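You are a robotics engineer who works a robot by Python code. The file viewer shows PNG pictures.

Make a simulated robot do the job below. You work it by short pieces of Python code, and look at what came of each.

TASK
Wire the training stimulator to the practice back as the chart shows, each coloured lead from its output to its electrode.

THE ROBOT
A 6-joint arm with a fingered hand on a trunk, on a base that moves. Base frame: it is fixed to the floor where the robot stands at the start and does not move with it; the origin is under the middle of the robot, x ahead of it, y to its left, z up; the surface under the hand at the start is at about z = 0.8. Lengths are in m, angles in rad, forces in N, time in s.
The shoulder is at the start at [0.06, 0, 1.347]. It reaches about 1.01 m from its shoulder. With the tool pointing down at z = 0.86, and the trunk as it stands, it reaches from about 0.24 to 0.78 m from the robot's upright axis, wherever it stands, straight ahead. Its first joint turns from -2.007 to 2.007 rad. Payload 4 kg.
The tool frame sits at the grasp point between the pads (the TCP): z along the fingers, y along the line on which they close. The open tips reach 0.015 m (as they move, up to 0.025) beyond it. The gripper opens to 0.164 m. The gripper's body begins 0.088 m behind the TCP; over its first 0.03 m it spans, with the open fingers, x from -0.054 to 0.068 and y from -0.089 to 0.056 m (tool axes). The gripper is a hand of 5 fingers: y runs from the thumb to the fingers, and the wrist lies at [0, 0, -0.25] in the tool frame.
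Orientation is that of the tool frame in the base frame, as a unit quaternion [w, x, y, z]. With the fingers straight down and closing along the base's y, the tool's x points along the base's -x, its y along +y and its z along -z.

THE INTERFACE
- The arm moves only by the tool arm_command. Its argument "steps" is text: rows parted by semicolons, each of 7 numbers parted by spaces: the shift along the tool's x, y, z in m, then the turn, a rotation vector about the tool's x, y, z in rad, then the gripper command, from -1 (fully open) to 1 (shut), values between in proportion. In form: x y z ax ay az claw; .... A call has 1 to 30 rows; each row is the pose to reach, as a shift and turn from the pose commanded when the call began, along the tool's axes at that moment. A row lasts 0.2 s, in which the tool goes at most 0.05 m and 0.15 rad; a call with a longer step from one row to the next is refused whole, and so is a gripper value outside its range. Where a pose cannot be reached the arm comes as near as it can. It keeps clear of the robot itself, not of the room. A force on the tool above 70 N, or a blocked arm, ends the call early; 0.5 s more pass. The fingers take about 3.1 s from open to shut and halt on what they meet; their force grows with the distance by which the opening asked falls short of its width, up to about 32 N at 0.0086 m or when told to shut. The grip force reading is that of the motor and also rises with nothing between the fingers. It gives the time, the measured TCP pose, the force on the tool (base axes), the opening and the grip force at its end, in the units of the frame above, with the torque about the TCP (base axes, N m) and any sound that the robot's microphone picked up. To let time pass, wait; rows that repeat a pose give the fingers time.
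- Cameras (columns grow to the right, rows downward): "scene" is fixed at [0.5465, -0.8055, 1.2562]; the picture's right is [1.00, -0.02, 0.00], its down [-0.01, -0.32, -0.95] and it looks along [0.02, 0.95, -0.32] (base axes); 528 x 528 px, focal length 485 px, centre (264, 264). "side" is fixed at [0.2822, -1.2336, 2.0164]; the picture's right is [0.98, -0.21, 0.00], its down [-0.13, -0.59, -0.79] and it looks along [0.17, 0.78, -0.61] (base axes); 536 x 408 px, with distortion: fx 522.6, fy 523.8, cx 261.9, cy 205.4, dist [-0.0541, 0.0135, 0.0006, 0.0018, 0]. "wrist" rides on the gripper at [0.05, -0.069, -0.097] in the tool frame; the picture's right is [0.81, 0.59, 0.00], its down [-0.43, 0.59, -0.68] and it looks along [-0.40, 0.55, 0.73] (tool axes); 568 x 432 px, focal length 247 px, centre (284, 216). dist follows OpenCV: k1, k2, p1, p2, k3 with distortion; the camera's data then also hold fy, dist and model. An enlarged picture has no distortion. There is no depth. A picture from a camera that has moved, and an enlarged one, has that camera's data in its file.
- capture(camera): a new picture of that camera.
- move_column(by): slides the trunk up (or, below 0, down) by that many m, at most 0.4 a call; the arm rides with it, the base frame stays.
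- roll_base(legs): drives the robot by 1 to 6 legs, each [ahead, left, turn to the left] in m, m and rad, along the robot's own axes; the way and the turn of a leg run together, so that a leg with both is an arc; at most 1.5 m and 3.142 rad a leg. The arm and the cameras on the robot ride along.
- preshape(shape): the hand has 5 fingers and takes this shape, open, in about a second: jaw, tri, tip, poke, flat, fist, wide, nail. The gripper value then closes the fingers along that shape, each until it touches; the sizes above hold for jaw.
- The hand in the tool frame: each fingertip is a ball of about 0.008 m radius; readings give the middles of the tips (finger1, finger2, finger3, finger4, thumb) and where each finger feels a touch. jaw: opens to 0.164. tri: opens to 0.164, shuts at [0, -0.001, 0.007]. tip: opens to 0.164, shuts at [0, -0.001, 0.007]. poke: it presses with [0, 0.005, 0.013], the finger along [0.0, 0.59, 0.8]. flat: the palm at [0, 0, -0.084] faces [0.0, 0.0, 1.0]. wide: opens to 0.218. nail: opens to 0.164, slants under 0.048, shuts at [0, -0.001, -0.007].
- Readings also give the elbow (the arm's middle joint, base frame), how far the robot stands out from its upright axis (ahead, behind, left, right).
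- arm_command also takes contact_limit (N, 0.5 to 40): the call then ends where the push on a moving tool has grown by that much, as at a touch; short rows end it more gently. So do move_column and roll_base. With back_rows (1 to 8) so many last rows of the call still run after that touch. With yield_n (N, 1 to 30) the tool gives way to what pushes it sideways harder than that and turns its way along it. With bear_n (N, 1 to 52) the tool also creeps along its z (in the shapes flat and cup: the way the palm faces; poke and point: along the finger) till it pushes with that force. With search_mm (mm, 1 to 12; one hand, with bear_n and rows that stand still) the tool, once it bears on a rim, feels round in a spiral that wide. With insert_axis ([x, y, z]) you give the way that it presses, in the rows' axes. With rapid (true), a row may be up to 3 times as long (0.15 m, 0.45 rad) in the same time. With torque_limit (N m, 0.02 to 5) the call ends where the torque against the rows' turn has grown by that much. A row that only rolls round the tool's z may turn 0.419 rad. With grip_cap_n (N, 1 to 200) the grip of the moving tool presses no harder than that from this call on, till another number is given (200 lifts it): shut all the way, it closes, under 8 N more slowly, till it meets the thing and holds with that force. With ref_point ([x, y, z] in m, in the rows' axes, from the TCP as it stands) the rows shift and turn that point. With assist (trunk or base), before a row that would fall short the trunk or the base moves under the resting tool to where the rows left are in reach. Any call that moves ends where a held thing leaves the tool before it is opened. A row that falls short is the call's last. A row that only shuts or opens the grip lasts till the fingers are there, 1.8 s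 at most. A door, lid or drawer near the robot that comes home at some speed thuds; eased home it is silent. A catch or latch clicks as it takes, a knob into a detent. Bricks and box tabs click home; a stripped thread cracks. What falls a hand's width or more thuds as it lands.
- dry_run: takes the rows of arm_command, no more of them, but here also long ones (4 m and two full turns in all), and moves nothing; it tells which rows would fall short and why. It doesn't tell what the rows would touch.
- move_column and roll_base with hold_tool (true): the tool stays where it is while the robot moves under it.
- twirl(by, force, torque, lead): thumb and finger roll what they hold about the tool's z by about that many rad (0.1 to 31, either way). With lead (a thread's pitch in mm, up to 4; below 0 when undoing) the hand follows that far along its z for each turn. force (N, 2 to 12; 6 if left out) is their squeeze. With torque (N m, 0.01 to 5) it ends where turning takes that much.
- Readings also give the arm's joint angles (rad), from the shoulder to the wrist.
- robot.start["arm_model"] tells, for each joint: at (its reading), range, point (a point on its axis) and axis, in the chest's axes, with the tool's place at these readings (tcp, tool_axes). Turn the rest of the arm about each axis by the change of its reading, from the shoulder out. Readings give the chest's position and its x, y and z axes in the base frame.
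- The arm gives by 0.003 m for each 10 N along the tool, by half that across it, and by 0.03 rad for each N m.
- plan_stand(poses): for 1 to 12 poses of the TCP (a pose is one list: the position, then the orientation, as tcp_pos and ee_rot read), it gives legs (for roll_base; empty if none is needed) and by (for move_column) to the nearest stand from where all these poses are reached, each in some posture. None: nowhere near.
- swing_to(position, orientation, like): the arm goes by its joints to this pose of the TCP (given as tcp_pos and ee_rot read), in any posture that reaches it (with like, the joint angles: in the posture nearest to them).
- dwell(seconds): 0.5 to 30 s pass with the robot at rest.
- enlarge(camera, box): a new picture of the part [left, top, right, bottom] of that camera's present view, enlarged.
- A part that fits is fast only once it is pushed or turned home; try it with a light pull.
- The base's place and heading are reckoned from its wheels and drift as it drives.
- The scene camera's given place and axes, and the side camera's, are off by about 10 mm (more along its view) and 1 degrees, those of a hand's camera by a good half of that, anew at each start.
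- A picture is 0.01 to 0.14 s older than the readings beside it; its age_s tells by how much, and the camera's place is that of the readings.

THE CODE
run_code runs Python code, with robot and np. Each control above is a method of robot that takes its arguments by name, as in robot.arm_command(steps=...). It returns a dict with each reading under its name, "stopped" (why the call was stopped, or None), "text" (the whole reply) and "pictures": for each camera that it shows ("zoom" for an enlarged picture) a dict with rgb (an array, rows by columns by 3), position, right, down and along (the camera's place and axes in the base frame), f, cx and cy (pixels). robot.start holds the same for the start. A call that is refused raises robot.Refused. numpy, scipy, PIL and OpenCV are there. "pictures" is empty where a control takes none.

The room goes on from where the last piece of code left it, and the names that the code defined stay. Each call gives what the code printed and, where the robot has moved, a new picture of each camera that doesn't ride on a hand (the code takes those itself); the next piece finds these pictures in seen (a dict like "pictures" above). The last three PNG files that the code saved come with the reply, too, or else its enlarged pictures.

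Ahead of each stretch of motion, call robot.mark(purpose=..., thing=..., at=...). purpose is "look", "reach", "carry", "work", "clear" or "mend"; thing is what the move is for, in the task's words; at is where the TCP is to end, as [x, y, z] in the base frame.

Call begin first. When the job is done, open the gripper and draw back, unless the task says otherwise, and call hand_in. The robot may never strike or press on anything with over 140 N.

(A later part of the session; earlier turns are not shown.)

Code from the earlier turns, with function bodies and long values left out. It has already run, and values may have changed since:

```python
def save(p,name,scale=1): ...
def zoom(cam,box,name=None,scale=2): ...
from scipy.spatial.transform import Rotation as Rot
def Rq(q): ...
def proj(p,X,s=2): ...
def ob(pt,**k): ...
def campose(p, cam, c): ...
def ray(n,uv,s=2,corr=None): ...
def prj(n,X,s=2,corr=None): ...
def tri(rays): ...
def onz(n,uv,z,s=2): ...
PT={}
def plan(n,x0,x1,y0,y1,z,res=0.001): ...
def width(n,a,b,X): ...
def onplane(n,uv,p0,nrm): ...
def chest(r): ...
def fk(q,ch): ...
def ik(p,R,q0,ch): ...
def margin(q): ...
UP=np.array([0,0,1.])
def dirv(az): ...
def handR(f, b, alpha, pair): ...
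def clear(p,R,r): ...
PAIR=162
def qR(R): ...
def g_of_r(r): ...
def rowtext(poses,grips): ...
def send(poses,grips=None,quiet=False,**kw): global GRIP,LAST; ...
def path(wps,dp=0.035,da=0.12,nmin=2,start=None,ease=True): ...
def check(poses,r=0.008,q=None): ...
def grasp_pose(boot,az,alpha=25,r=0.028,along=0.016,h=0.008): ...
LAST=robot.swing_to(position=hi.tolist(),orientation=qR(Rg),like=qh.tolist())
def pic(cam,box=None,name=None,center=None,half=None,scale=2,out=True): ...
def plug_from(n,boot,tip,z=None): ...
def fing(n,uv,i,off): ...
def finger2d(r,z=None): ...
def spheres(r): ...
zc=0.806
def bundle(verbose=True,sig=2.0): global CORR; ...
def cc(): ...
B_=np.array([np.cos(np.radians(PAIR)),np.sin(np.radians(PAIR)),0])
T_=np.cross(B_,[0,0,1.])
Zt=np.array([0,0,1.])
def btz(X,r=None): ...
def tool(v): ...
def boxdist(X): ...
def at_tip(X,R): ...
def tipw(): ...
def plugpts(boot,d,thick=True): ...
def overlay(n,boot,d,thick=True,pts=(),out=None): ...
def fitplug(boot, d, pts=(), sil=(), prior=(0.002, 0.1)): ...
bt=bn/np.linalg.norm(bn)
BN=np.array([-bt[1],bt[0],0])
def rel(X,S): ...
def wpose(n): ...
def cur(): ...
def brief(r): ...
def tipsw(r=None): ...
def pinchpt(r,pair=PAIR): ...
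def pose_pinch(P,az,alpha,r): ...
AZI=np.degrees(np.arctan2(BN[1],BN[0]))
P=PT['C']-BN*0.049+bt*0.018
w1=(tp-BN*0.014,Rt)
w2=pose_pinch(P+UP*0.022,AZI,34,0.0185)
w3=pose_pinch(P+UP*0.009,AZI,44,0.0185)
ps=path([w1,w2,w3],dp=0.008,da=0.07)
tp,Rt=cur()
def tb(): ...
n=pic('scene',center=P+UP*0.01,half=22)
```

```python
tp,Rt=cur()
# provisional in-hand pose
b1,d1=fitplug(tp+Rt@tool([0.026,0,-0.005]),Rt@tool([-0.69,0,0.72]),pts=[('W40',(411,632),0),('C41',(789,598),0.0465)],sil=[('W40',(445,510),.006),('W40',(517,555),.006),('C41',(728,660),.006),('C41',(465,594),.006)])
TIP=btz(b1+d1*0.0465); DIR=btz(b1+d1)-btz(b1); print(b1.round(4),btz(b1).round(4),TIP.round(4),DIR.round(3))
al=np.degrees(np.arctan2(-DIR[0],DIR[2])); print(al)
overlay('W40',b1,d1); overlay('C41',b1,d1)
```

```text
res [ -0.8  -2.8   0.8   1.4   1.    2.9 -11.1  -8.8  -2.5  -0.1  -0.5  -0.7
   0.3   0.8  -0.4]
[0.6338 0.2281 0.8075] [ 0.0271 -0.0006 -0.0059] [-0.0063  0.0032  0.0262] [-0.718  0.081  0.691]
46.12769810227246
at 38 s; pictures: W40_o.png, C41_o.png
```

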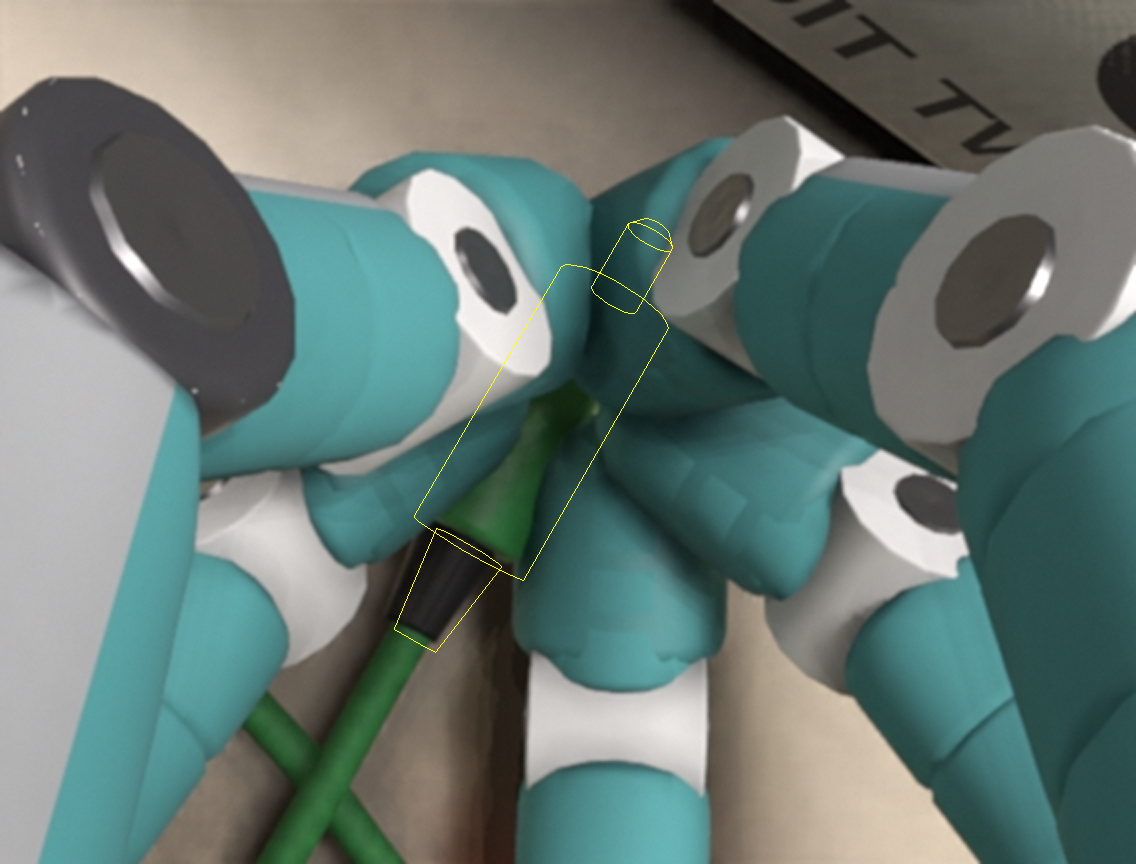

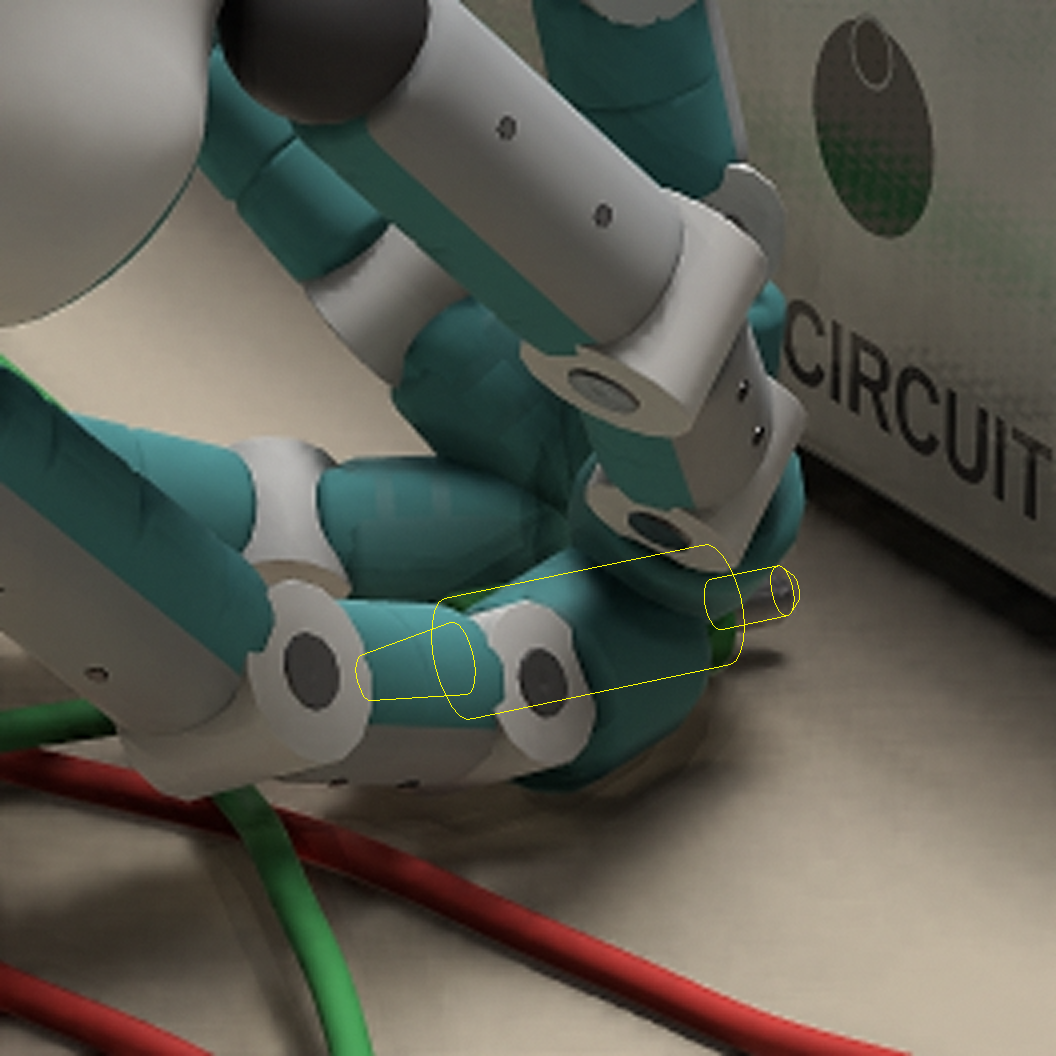

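```python
tp,Rt=cur(); f=dirv(AZI)
ps=[(tp+UP*0.003,Rt),(tp+UP*0.007,Rt),(tp+UP*0.010,Rt),(tp+UP*0.010,Rt),(tp+UP*0.010,Rt)]
send(ps,[g_of_r(0.018),g_of_r(0.0225),g_of_r(0.0255),g_of_r(0.0255),g_of_r(0.0255)]); print(cc(),tipsw().round(4))
n=pic('wrist',box=[190,140,380,284]); print(n,prj(n,tipsw()).round(0))
n=pic('scene',center=P+UP*0.01,half=22)
```

```text
stopped: None {'time': 38.9, 'tcp_pos': [0.6543, 0.2386, 0.8313], 'ft_force': [0.0, 0.3, 0.0], 'finger_gap': 0.0356, 'grip_force': 0.1, 'joint angles': [-0.351, 1.316, 0.0, 1.653, -0.124, -0.632, 1.923]}
  tips [[0.0246, -0.0087, 0.007], [0.0148, 0.0212, 0.0059], [-0.0159, 0.0213, 0.0064], [-0.0237, -0.0089, 0.0054], [0.0001, -0.0249, 0.0059]] {'mean force': [0.38, 0.17, 0.26]}
0.0312 [[0.6768 0.248  0.8452]
 [0.6754 0.2192 0.8325]
 [0.6532 0.2192 0.8113]
 [0.6402 0.2474 0.8136]
 [0.6545 0.2629 0.8331]]
W42 [[768. 170.]
 [842. 457.]
 [575. 584.]
 [317. 442.]
 [404. 188.]]
at 39 s; pictures: scene, side, W42.png, C43.png
```

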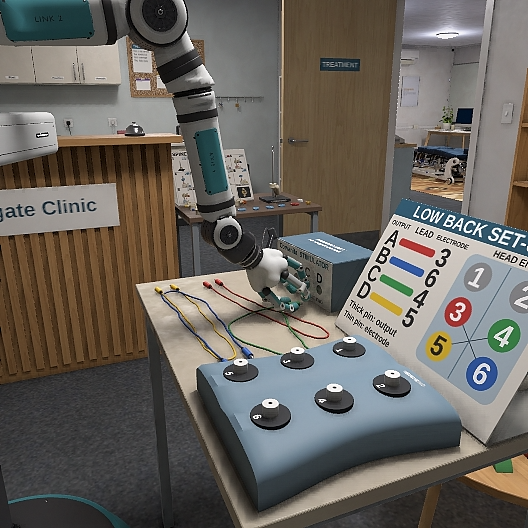

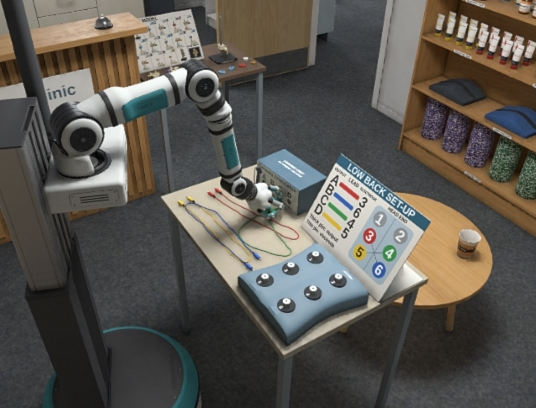

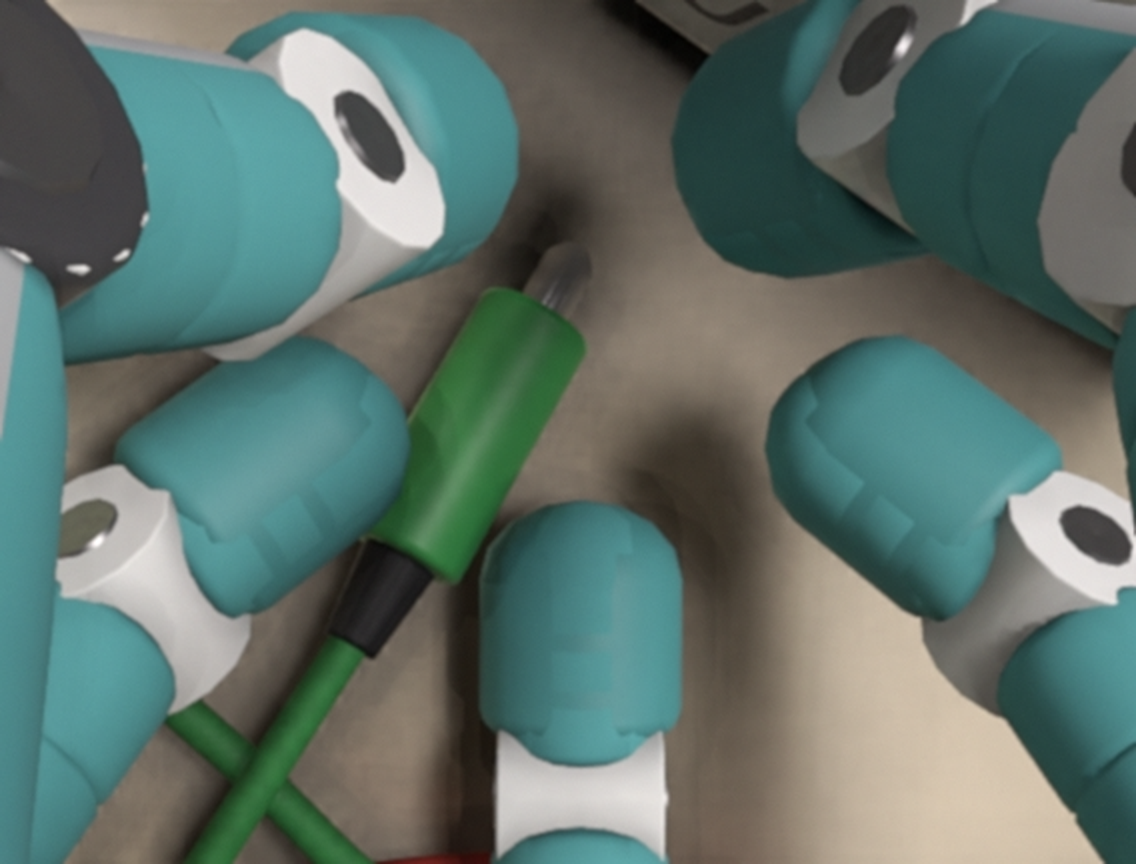

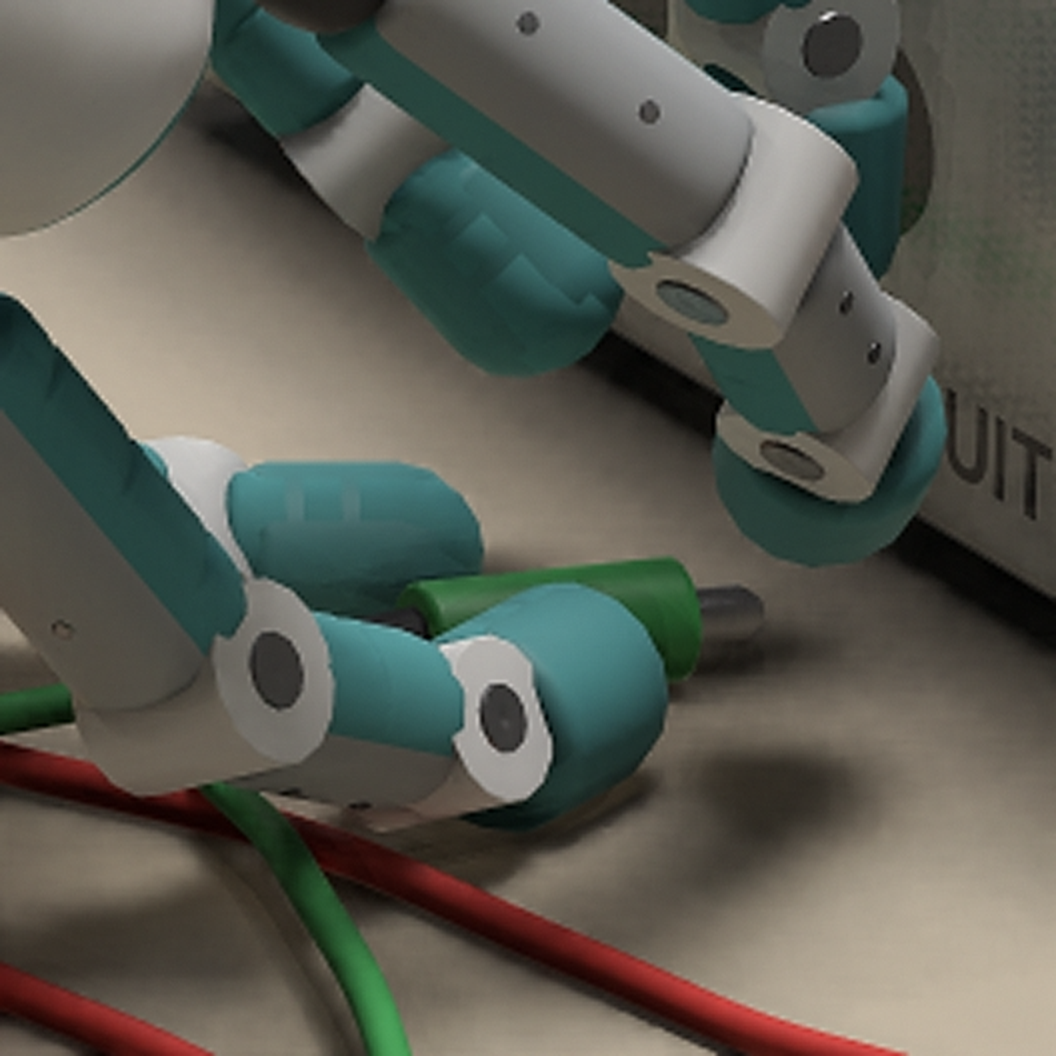

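```python
boot,AZ,L=plug_from('W42',(352,646),(578,247)); print(boot,AZ,L,'scene tip',onz('C43',(760,611),zc),'wrist tip',onz('W42',(578,247),zc),'tri',tri([ray('C43',(760,611)),ray('W42',(578,247))]))
tw=tipsw(); pm=(tw[2]+tw[3])/2; f=dirv(AZ); print('along',(pm-boot)@f,'lat',(pm-boot)@np.cross(f,UP))
ALP=44
def stand(boot,az,along=0.0145,r=0.0255,alpha=ALP):
    P=boot+dirv(az)*along; P[2]=0.8092
    return pose_pinch(P,az,alpha,r)
p2,Rg=stand(boot,AZ); print(p2-cur()[0])
send([(p2+UP*0.002,Rg),(p2+UP*0.001,Rg),(p2,Rg),(p2-UP*0.0015,Rg),(p2-UP*0.003,Rg)],contact_limit=5); tb()
tw=tipsw(); pm=(tw[2]+tw[3])/2; print('along',(pm-boot)@f,'lat',(pm-boot)@np.cross(f,UP),tw[2:4,2])
```

```text
[0.6322537  0.22784919 0.806     ] 21.61942865459127 0.04743717436292941 scene tip [0.67420632 0.24678068 0.806     ] wrist tip [0.67635374 0.24532694 0.806     ] tri [0.67491567 0.24551607 0.80692216]
along 0.015458238668926106 lat 0.00026163821584125515
[-0.00138809 -0.00065775 -0.00285244]
stopped: stopped in row 5: the force on the tool changed by as much as was asked; the commanded pose now lies on the row's line, as far along as the tool got {'time': 40.7, 'tcp_pos': [0.6518, 0.2392, 0.8285], 'ft_force': [-1.0, -0.6, 3.2], 'finger_gap': 0.0348, 'grip_force': 0.1, 'joint angles': [-0.386, 1.321, 0.0, 1.655, 0.019, -0.641, 1.871]}
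  tips [[0.0246, -0.0087, 0.007], [0.0148, 0.0212, 0.0059], [-0.0143, 0.02, 0.0072], [-0.0227, -0.0073, 0.0061], [0.0001, -0.0249, 0.0059]] {}
tips btz [[-26.1, -0.7, 7.0], [-7.5, 24.7, 5.9], [19.8, 14.6, 7.2], [19.3, -14.0, 6.1], [-7.8, -23.7, 5.9]]
along 0.01452438488027735 lat -0.0005525376846065222 [0.80971433 0.81064141]
at 41 s; pictures: scene, side
```

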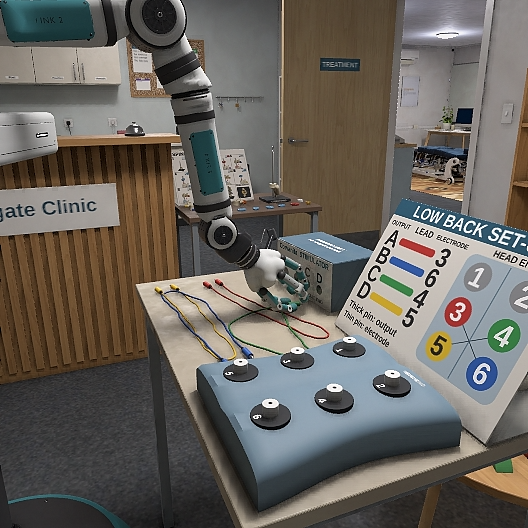

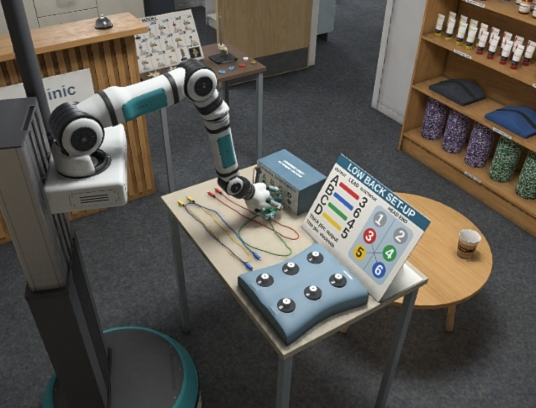

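```python
def close_follow(rf=0.012):
    tp,Rt=cur(); b=Rt@B_
    rs=[0.0255,0.022,0.0185,0.015,rf,rf,rf]; sh=[0.0012,0.0035,0.006,0.0083,0.0098,0.0098,0.0098]
    send([(tp+b*s,Rt) for s in sh],[g_of_r(r) for r in rs],grip_cap_n=200); tb(); print(cc(),tipsw()[2:4].round(4))
close_follow()
n=pic('wrist',box=[190,140,380,284]); print(n)
n=pic('scene',center=P+UP*0.01,half=22)
```

```text
stopped: None {'time': 42.6, 'tcp_pos': [0.6466, 0.2341, 0.8216], 'ft_force': [0.7, 0.7, 0.2], 'finger_gap': 0.0161, 'grip_force': 30.0, 'joint angles': [-0.386, 1.337, 0.0, 1.658, 0.021, -0.663, 1.869]}
  tips [[0.007, -0.0014, 0.0029], [0.0019, 0.0056, 0.0013], [-0.0064, 0.0128, 0.0031], [-0.0097, -0.0094, 0.0033], [0.0004, -0.0079, 0.0032]] {'mean force': [0.72, 0.57, 3.04], 'touch': [None, None, None, [-0.0069, -0.0057, 0.0062], None]}
tips btz [[-7.1, 0.8, 2.9], [-0.1, 5.9, 1.3], [10.0, 10.2, 3.1], [6.3, -11.9, 3.3], [-2.8, -7.4, 3.2]]
touch btz [None, None, None, [4.8, -7.6, 6.2], None]
0.0224 [[0.6464 0.2229 0.8123]
 [0.6408 0.2445 0.8147]]
W44
at 44 s; pictures: scene, side, W44.png, C45.png
```

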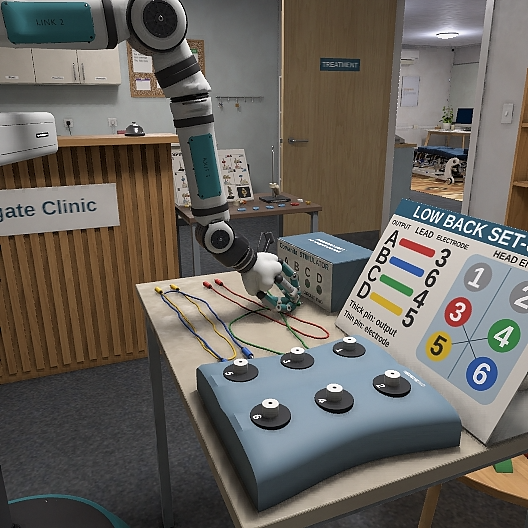

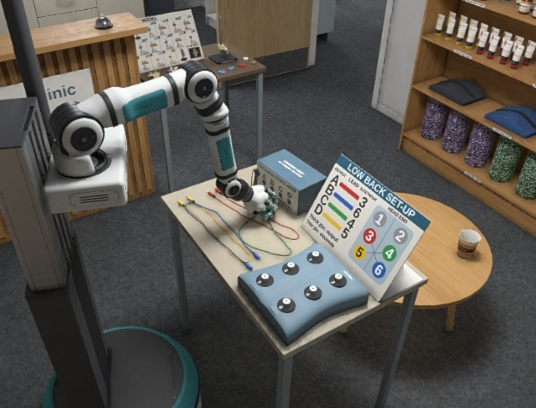

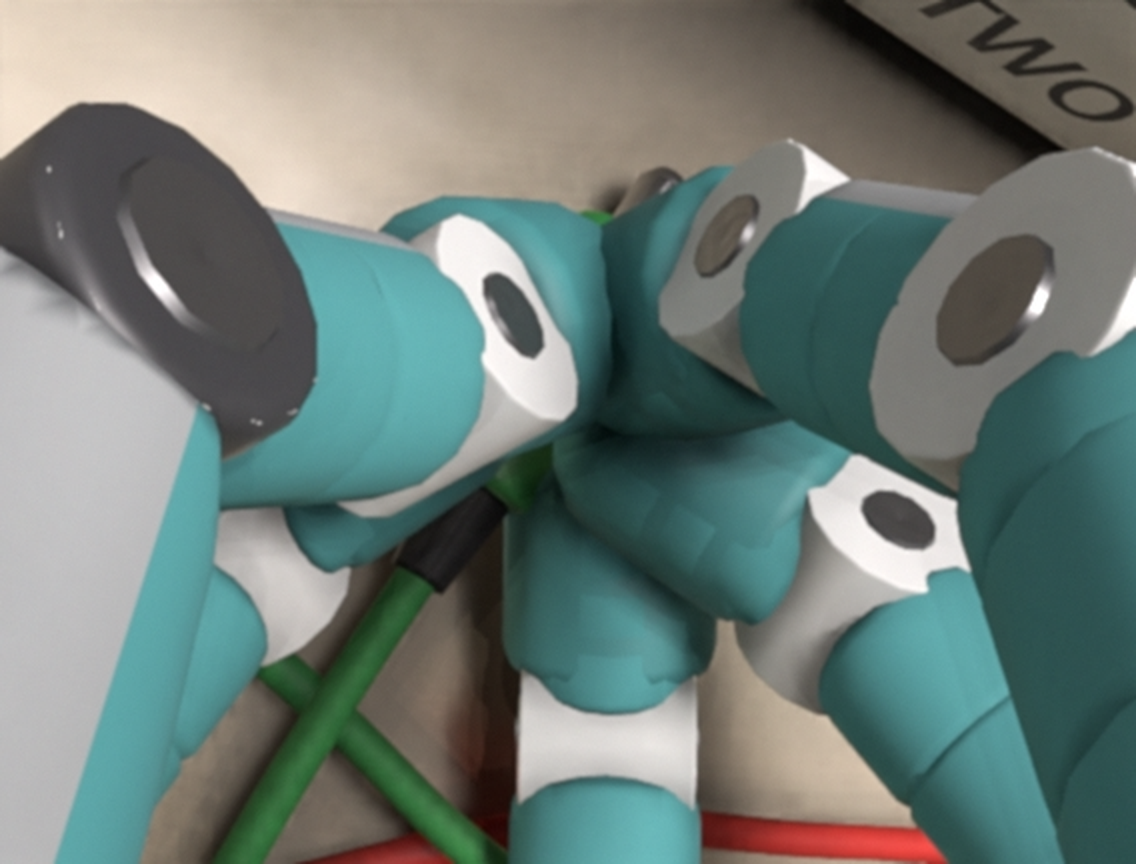

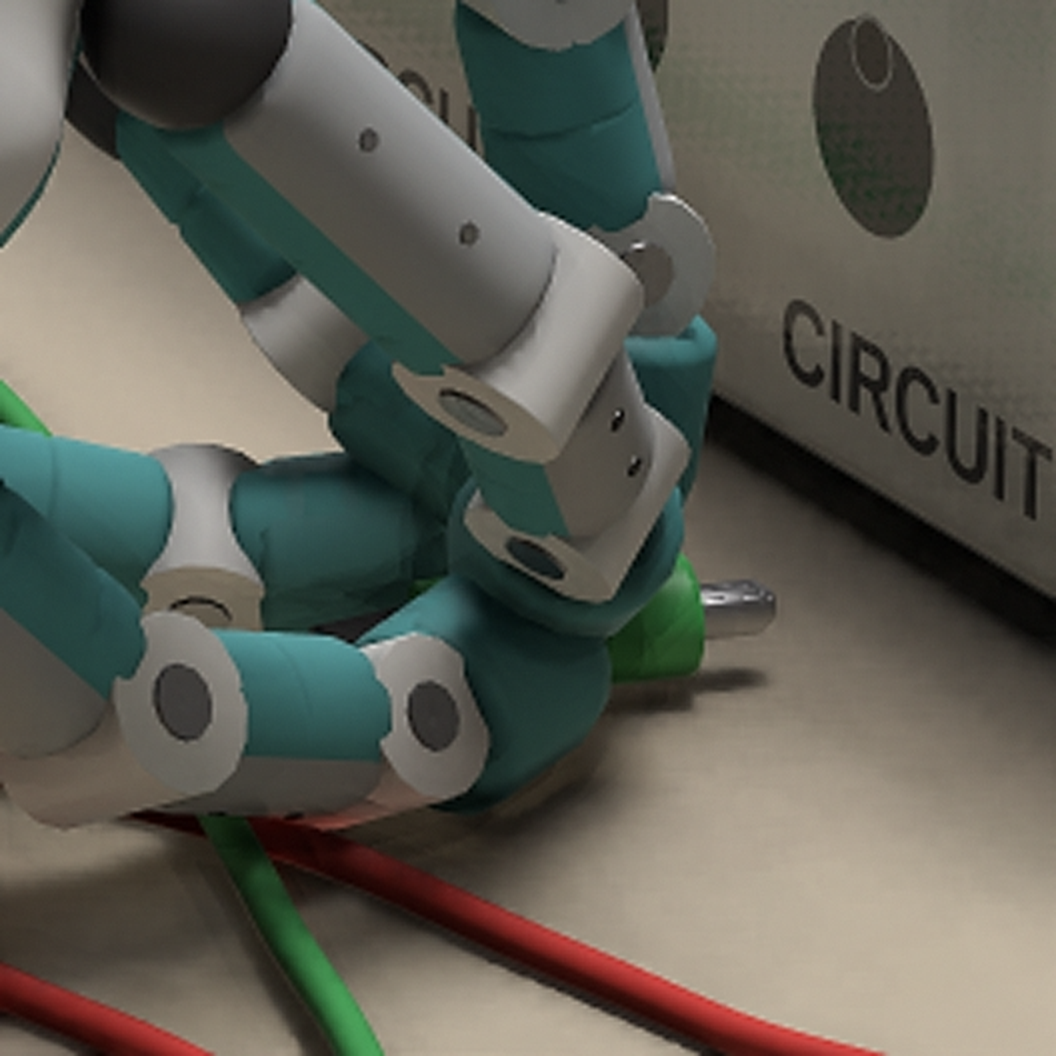

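```python
tp,Rt=cur()
b1,d1=fitplug(tp+Rt@tool([0.02,0,-0.005]),Rt@tool([-0.69,0,0.72]),pts=[('W44',(421,578),0.0003),('W44',(668,176),0.0465),('C45',(772,606),0.0465)],sil=[('C45',(690,678),.006),('C45',(620,684),.006),('C45',(420,581),.006)])
TIP=btz(b1+d1*0.0465); DIR=btz(b1+d1)-btz(b1); print(b1.round(4),btz(b1).round(4),TIP.round(4),DIR.round(3))
def aim(R,dnew):
    # least turn of R that lays the held plug along dnew
    d=R@tool(DIR); ax=np.cross(d,dnew); return Rot.from_rotvec(ax/np.linalg.norm(ax)*np.arctan2(np.linalg.norm(ax),d@dnew)).as_matrix()@R
Ri=aim(Rt,BN)
tgt=at_tip(PT['C']-BN*0.015,Ri)
ps=path([(tp+UP*0.015,Rt),tgt],dp=0.015,da=0.08); check(ps,0.010)
robot.mark(purpose='carry',thing='green lead, thick plug',at=tgt[0].round(3).tolist())
send(ps); tb(); print(cc())
def plugnow():
    p,R=cur(); d=R@tool(DIR); return p+R@tool(TIP)-d*PLEN,d
PLEN=0.0465
def look(S,wbox=[220,140,360,246],half=15,cams=('wrist','scene','side'),ov=True):
    b,d=plugnow(); out=[]
    for c in cams:
        n=pic('wrist',box=wbox) if c=='wrist' else pic(c,center=b+d*0.038,half=half)
        if ov: overlay(n,b,d,thick=PLEN<0.048,pts=[S],out=n+'.png')
        print(n,'boot',prj(n,b).round(0),'tip',prj(n,b+d*PLEN).round(0),'S',prj(n,S).round(0)); out.append(n)
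    return out
look(PT['C'])
```

```text
res [ 0.4 -0.   0.1 -0.5 -0.1 -0.2  0.1 -0.  -0.1  0.5 -0.2  0.  -0.1  0.3
 -0.9  1.2  0.2]
[0.6299 0.2304 0.8092] [ 0.0209 -0.0029 -0.0039] [-0.0105  0.0027  0.0299] [-0.675  0.12   0.728]
rows 4 joint margin 0.76 max step 0.10 err 0.0000 box 0.0250 table 0.0161 [-0.35  1.23  0.    1.72 -0.26 -0.64  1.94]
stopped: None {'time': 45.7, 'tcp_pos': [0.6464, 0.2557, 0.8655], 'ft_force': [0.3, 0.0, 0.3], 'finger_gap': 0.0147, 'grip_force': 0.0, 'joint angles': [-0.347, 1.232, 0.0, 1.728, -0.26, -0.648, 1.937]}
  tips [[0.0089, -0.0001, 0.0039], [-0.001, 0.0032, -0.0008], [-0.0081, 0.011, 0.0035], [-0.0108, -0.0044, 0.002], [0.0004, -0.0079, 0.0032]] {}
tips btz [[-8.5, 2.7, 3.9], [1.9, 2.7, -0.8], [11.1, 8.0, 3.5], [8.9, -7.5, 2.0], [-2.8, -7.4, 3.2]]
0.0157
W46 boot [327. 787.] tip [661. 241.] S [764.  67.]
C47 boot [ 86. 601.] tip [628. 497.] S [794. 438.]
S48 boot [282. 520.] tip [581. 383.] S [672. 324.]
at 46 s; pictures: scene, side, W46.png, C47.png, S48.png
```

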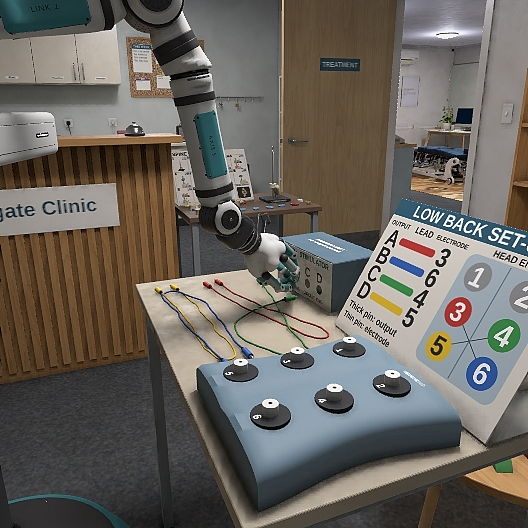

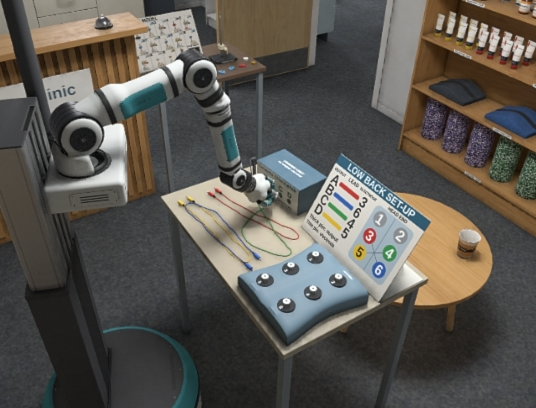

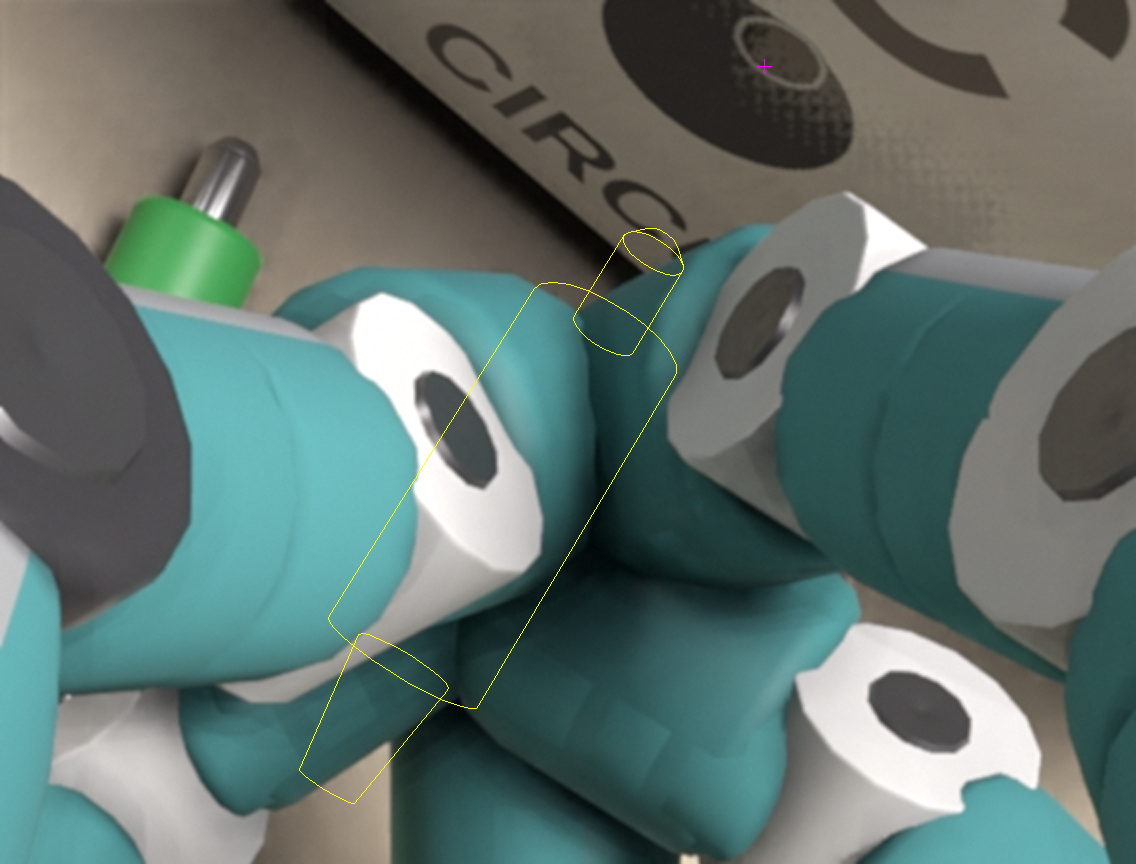

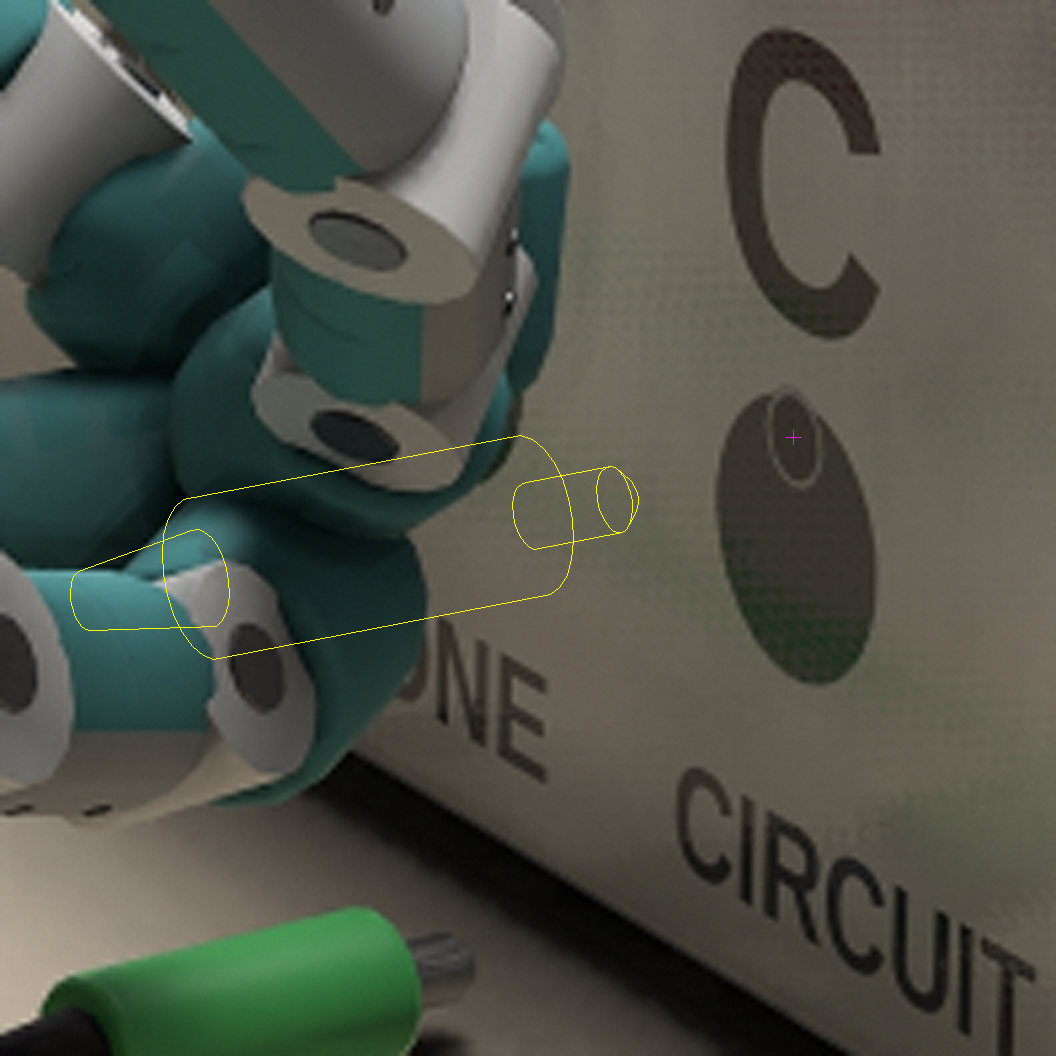

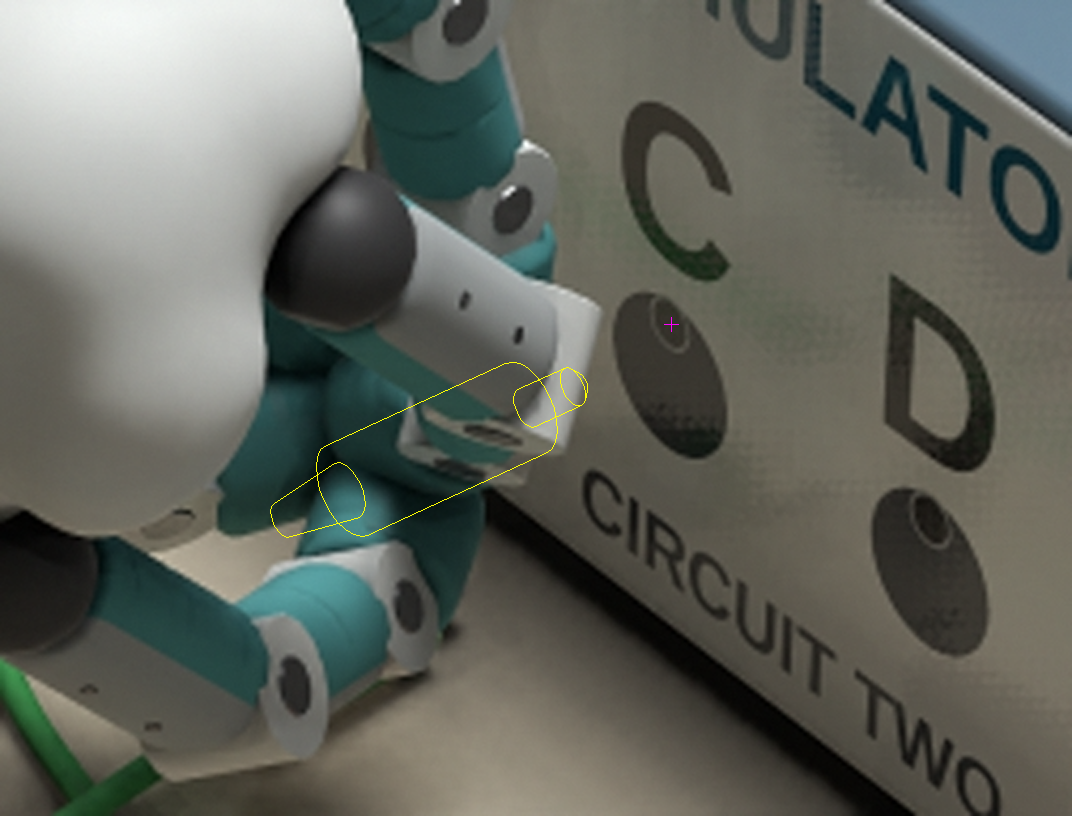

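```python
n=pic('scene',center=np.array([0.65,0.238,0.806]),half=18); print(n)
print(onz('W46',(238,143),zc),onz('C47',(470,965),zc))
```

```text
C49
[0.66674913 0.28774354 0.806     ] [0.66563787 0.29042832 0.806     ]
at 46 s; pictures: C49.png
```

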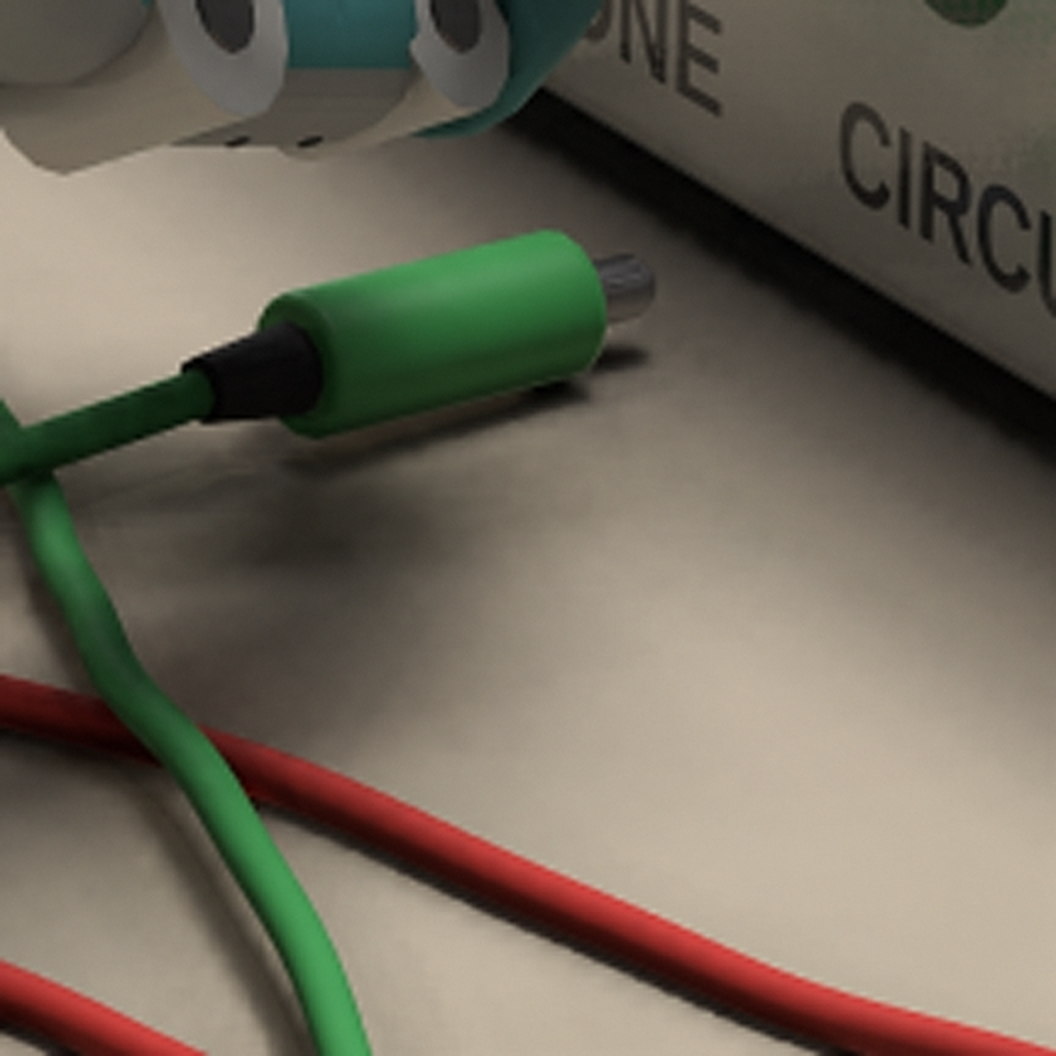

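```python
print(tri([ray('W46',(238,143)),ray('C49',(650,281))]))
boot,AZ,L=plug_from('C49',(200,392),(650,281)); print(boot,AZ,L)
tipX=onz('W46',(238,143),zc); print(rel(tipX,PT['C']),rel(boot,PT['C']))
n=pic('wrist'); n=pic('side',center=np.array([0.63,0.28,0.806]),half=30)
```

```text
[0.66568407 0.28767022 0.80748785]
[0.62638011 0.26826978 0.806     ] 30.029332150237185 0.04531848979691891
[-0.01255382 -0.02143173 -0.04845527] [-0.05737439 -0.02139388 -0.04845527]
at 46 s; pictures: W50.png, S51.png
```

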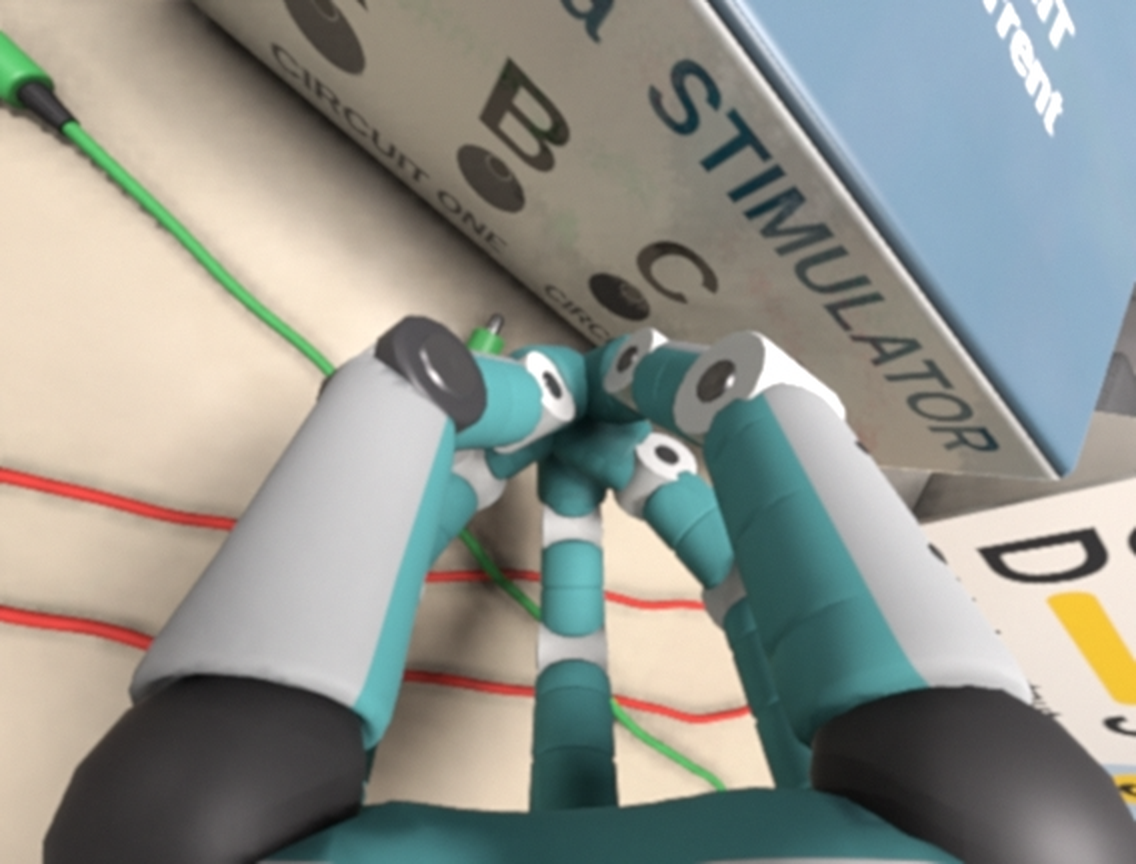

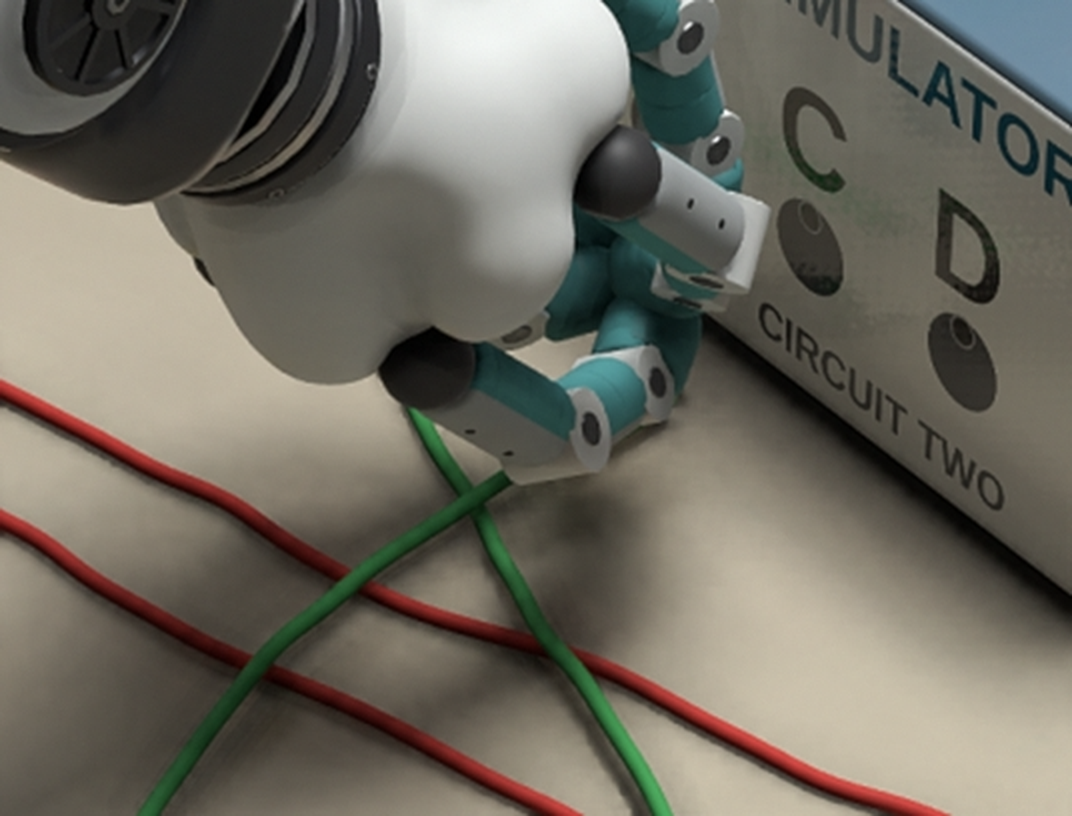

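```python
print([rel(onz('C49',u,0.802),PT['C']).round(3) for u in [(30,490),(90,620),(200,770)]],[rel(onz('W50',u,0.802),PT['C']).round(3) for u in [(328,372),(250,295)]])
boot=boot+np.array([0.0005,-0.0015,0]); AZ=29
R0=0.0225
p2,Rg=stand(boot,AZ,along=0.0165,r=R0,alpha=44); print(clear(p2,Rg,R0))
w=(p2+UP*0.012-BN*0.003,Rg)
ps=path([w],dp=0.012,nmin=5); check(ps,R0)
robot.mark(purpose='mend',thing='green lead, thick plug',at=p2.round(3).tolist())
send(ps+[ps[-1]],g_of_r(R0)); tb()
n=pic('wrist',box=[190,140,380,284]); print(n,prj(n,tipsw()).round(0),prj(n,boot))
n=pic('scene',center=boot+BN*0.02+UP*0.01,half=22)
```

```text
[array([-0.075, -0.018, -0.052]), array([-0.084,  0.007, -0.052]), array([-0.091,  0.037, -0.052])] [array([-0.063, -0.055, -0.052]), array([-0.056, -0.085, -0.052])]
(np.float64(0.0039), [0.036, -0.012, -0.008], np.float64(0.0011))
rows 5 joint margin 0.78 max step 0.05 err 0.0000 box 0.0069 table 0.0131 [-0.42  1.31  0.    1.64 -0.11 -0.61  1.91]
stopped: None {'time': 47.2, 'tcp_pos': [0.6449, 0.2779, 0.8396], 'ft_force': [0.1, -0.4, -0.4], 'finger_gap': 0.0284, 'grip_force': 0.0, 'joint angles': [-0.419, 1.299, 0.0, 1.651, -0.113, -0.614, 1.918]}
  tips [[0.0218, -0.0066, 0.0067], [0.0129, 0.0175, 0.0068], [-0.0133, 0.0179, 0.0062], [-0.0207, -0.007, 0.007], [0.001, -0.0228, 0.0068]] {}
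tips btz [[-22.8, 0.5, 6.7], [-6.9, 20.6, 6.8], [18.2, 12.9, 6.2], [17.5, -13.1, 7.0], [-8.0, -21.4, 6.8]]
W52 [[752. 207.]
 [803. 435.]
 [577. 556.]
 [357. 429.]
 [430. 195.]] [362.23381367 613.17793908]
at 47 s; pictures: scene, side, W52.png, C53.png
```

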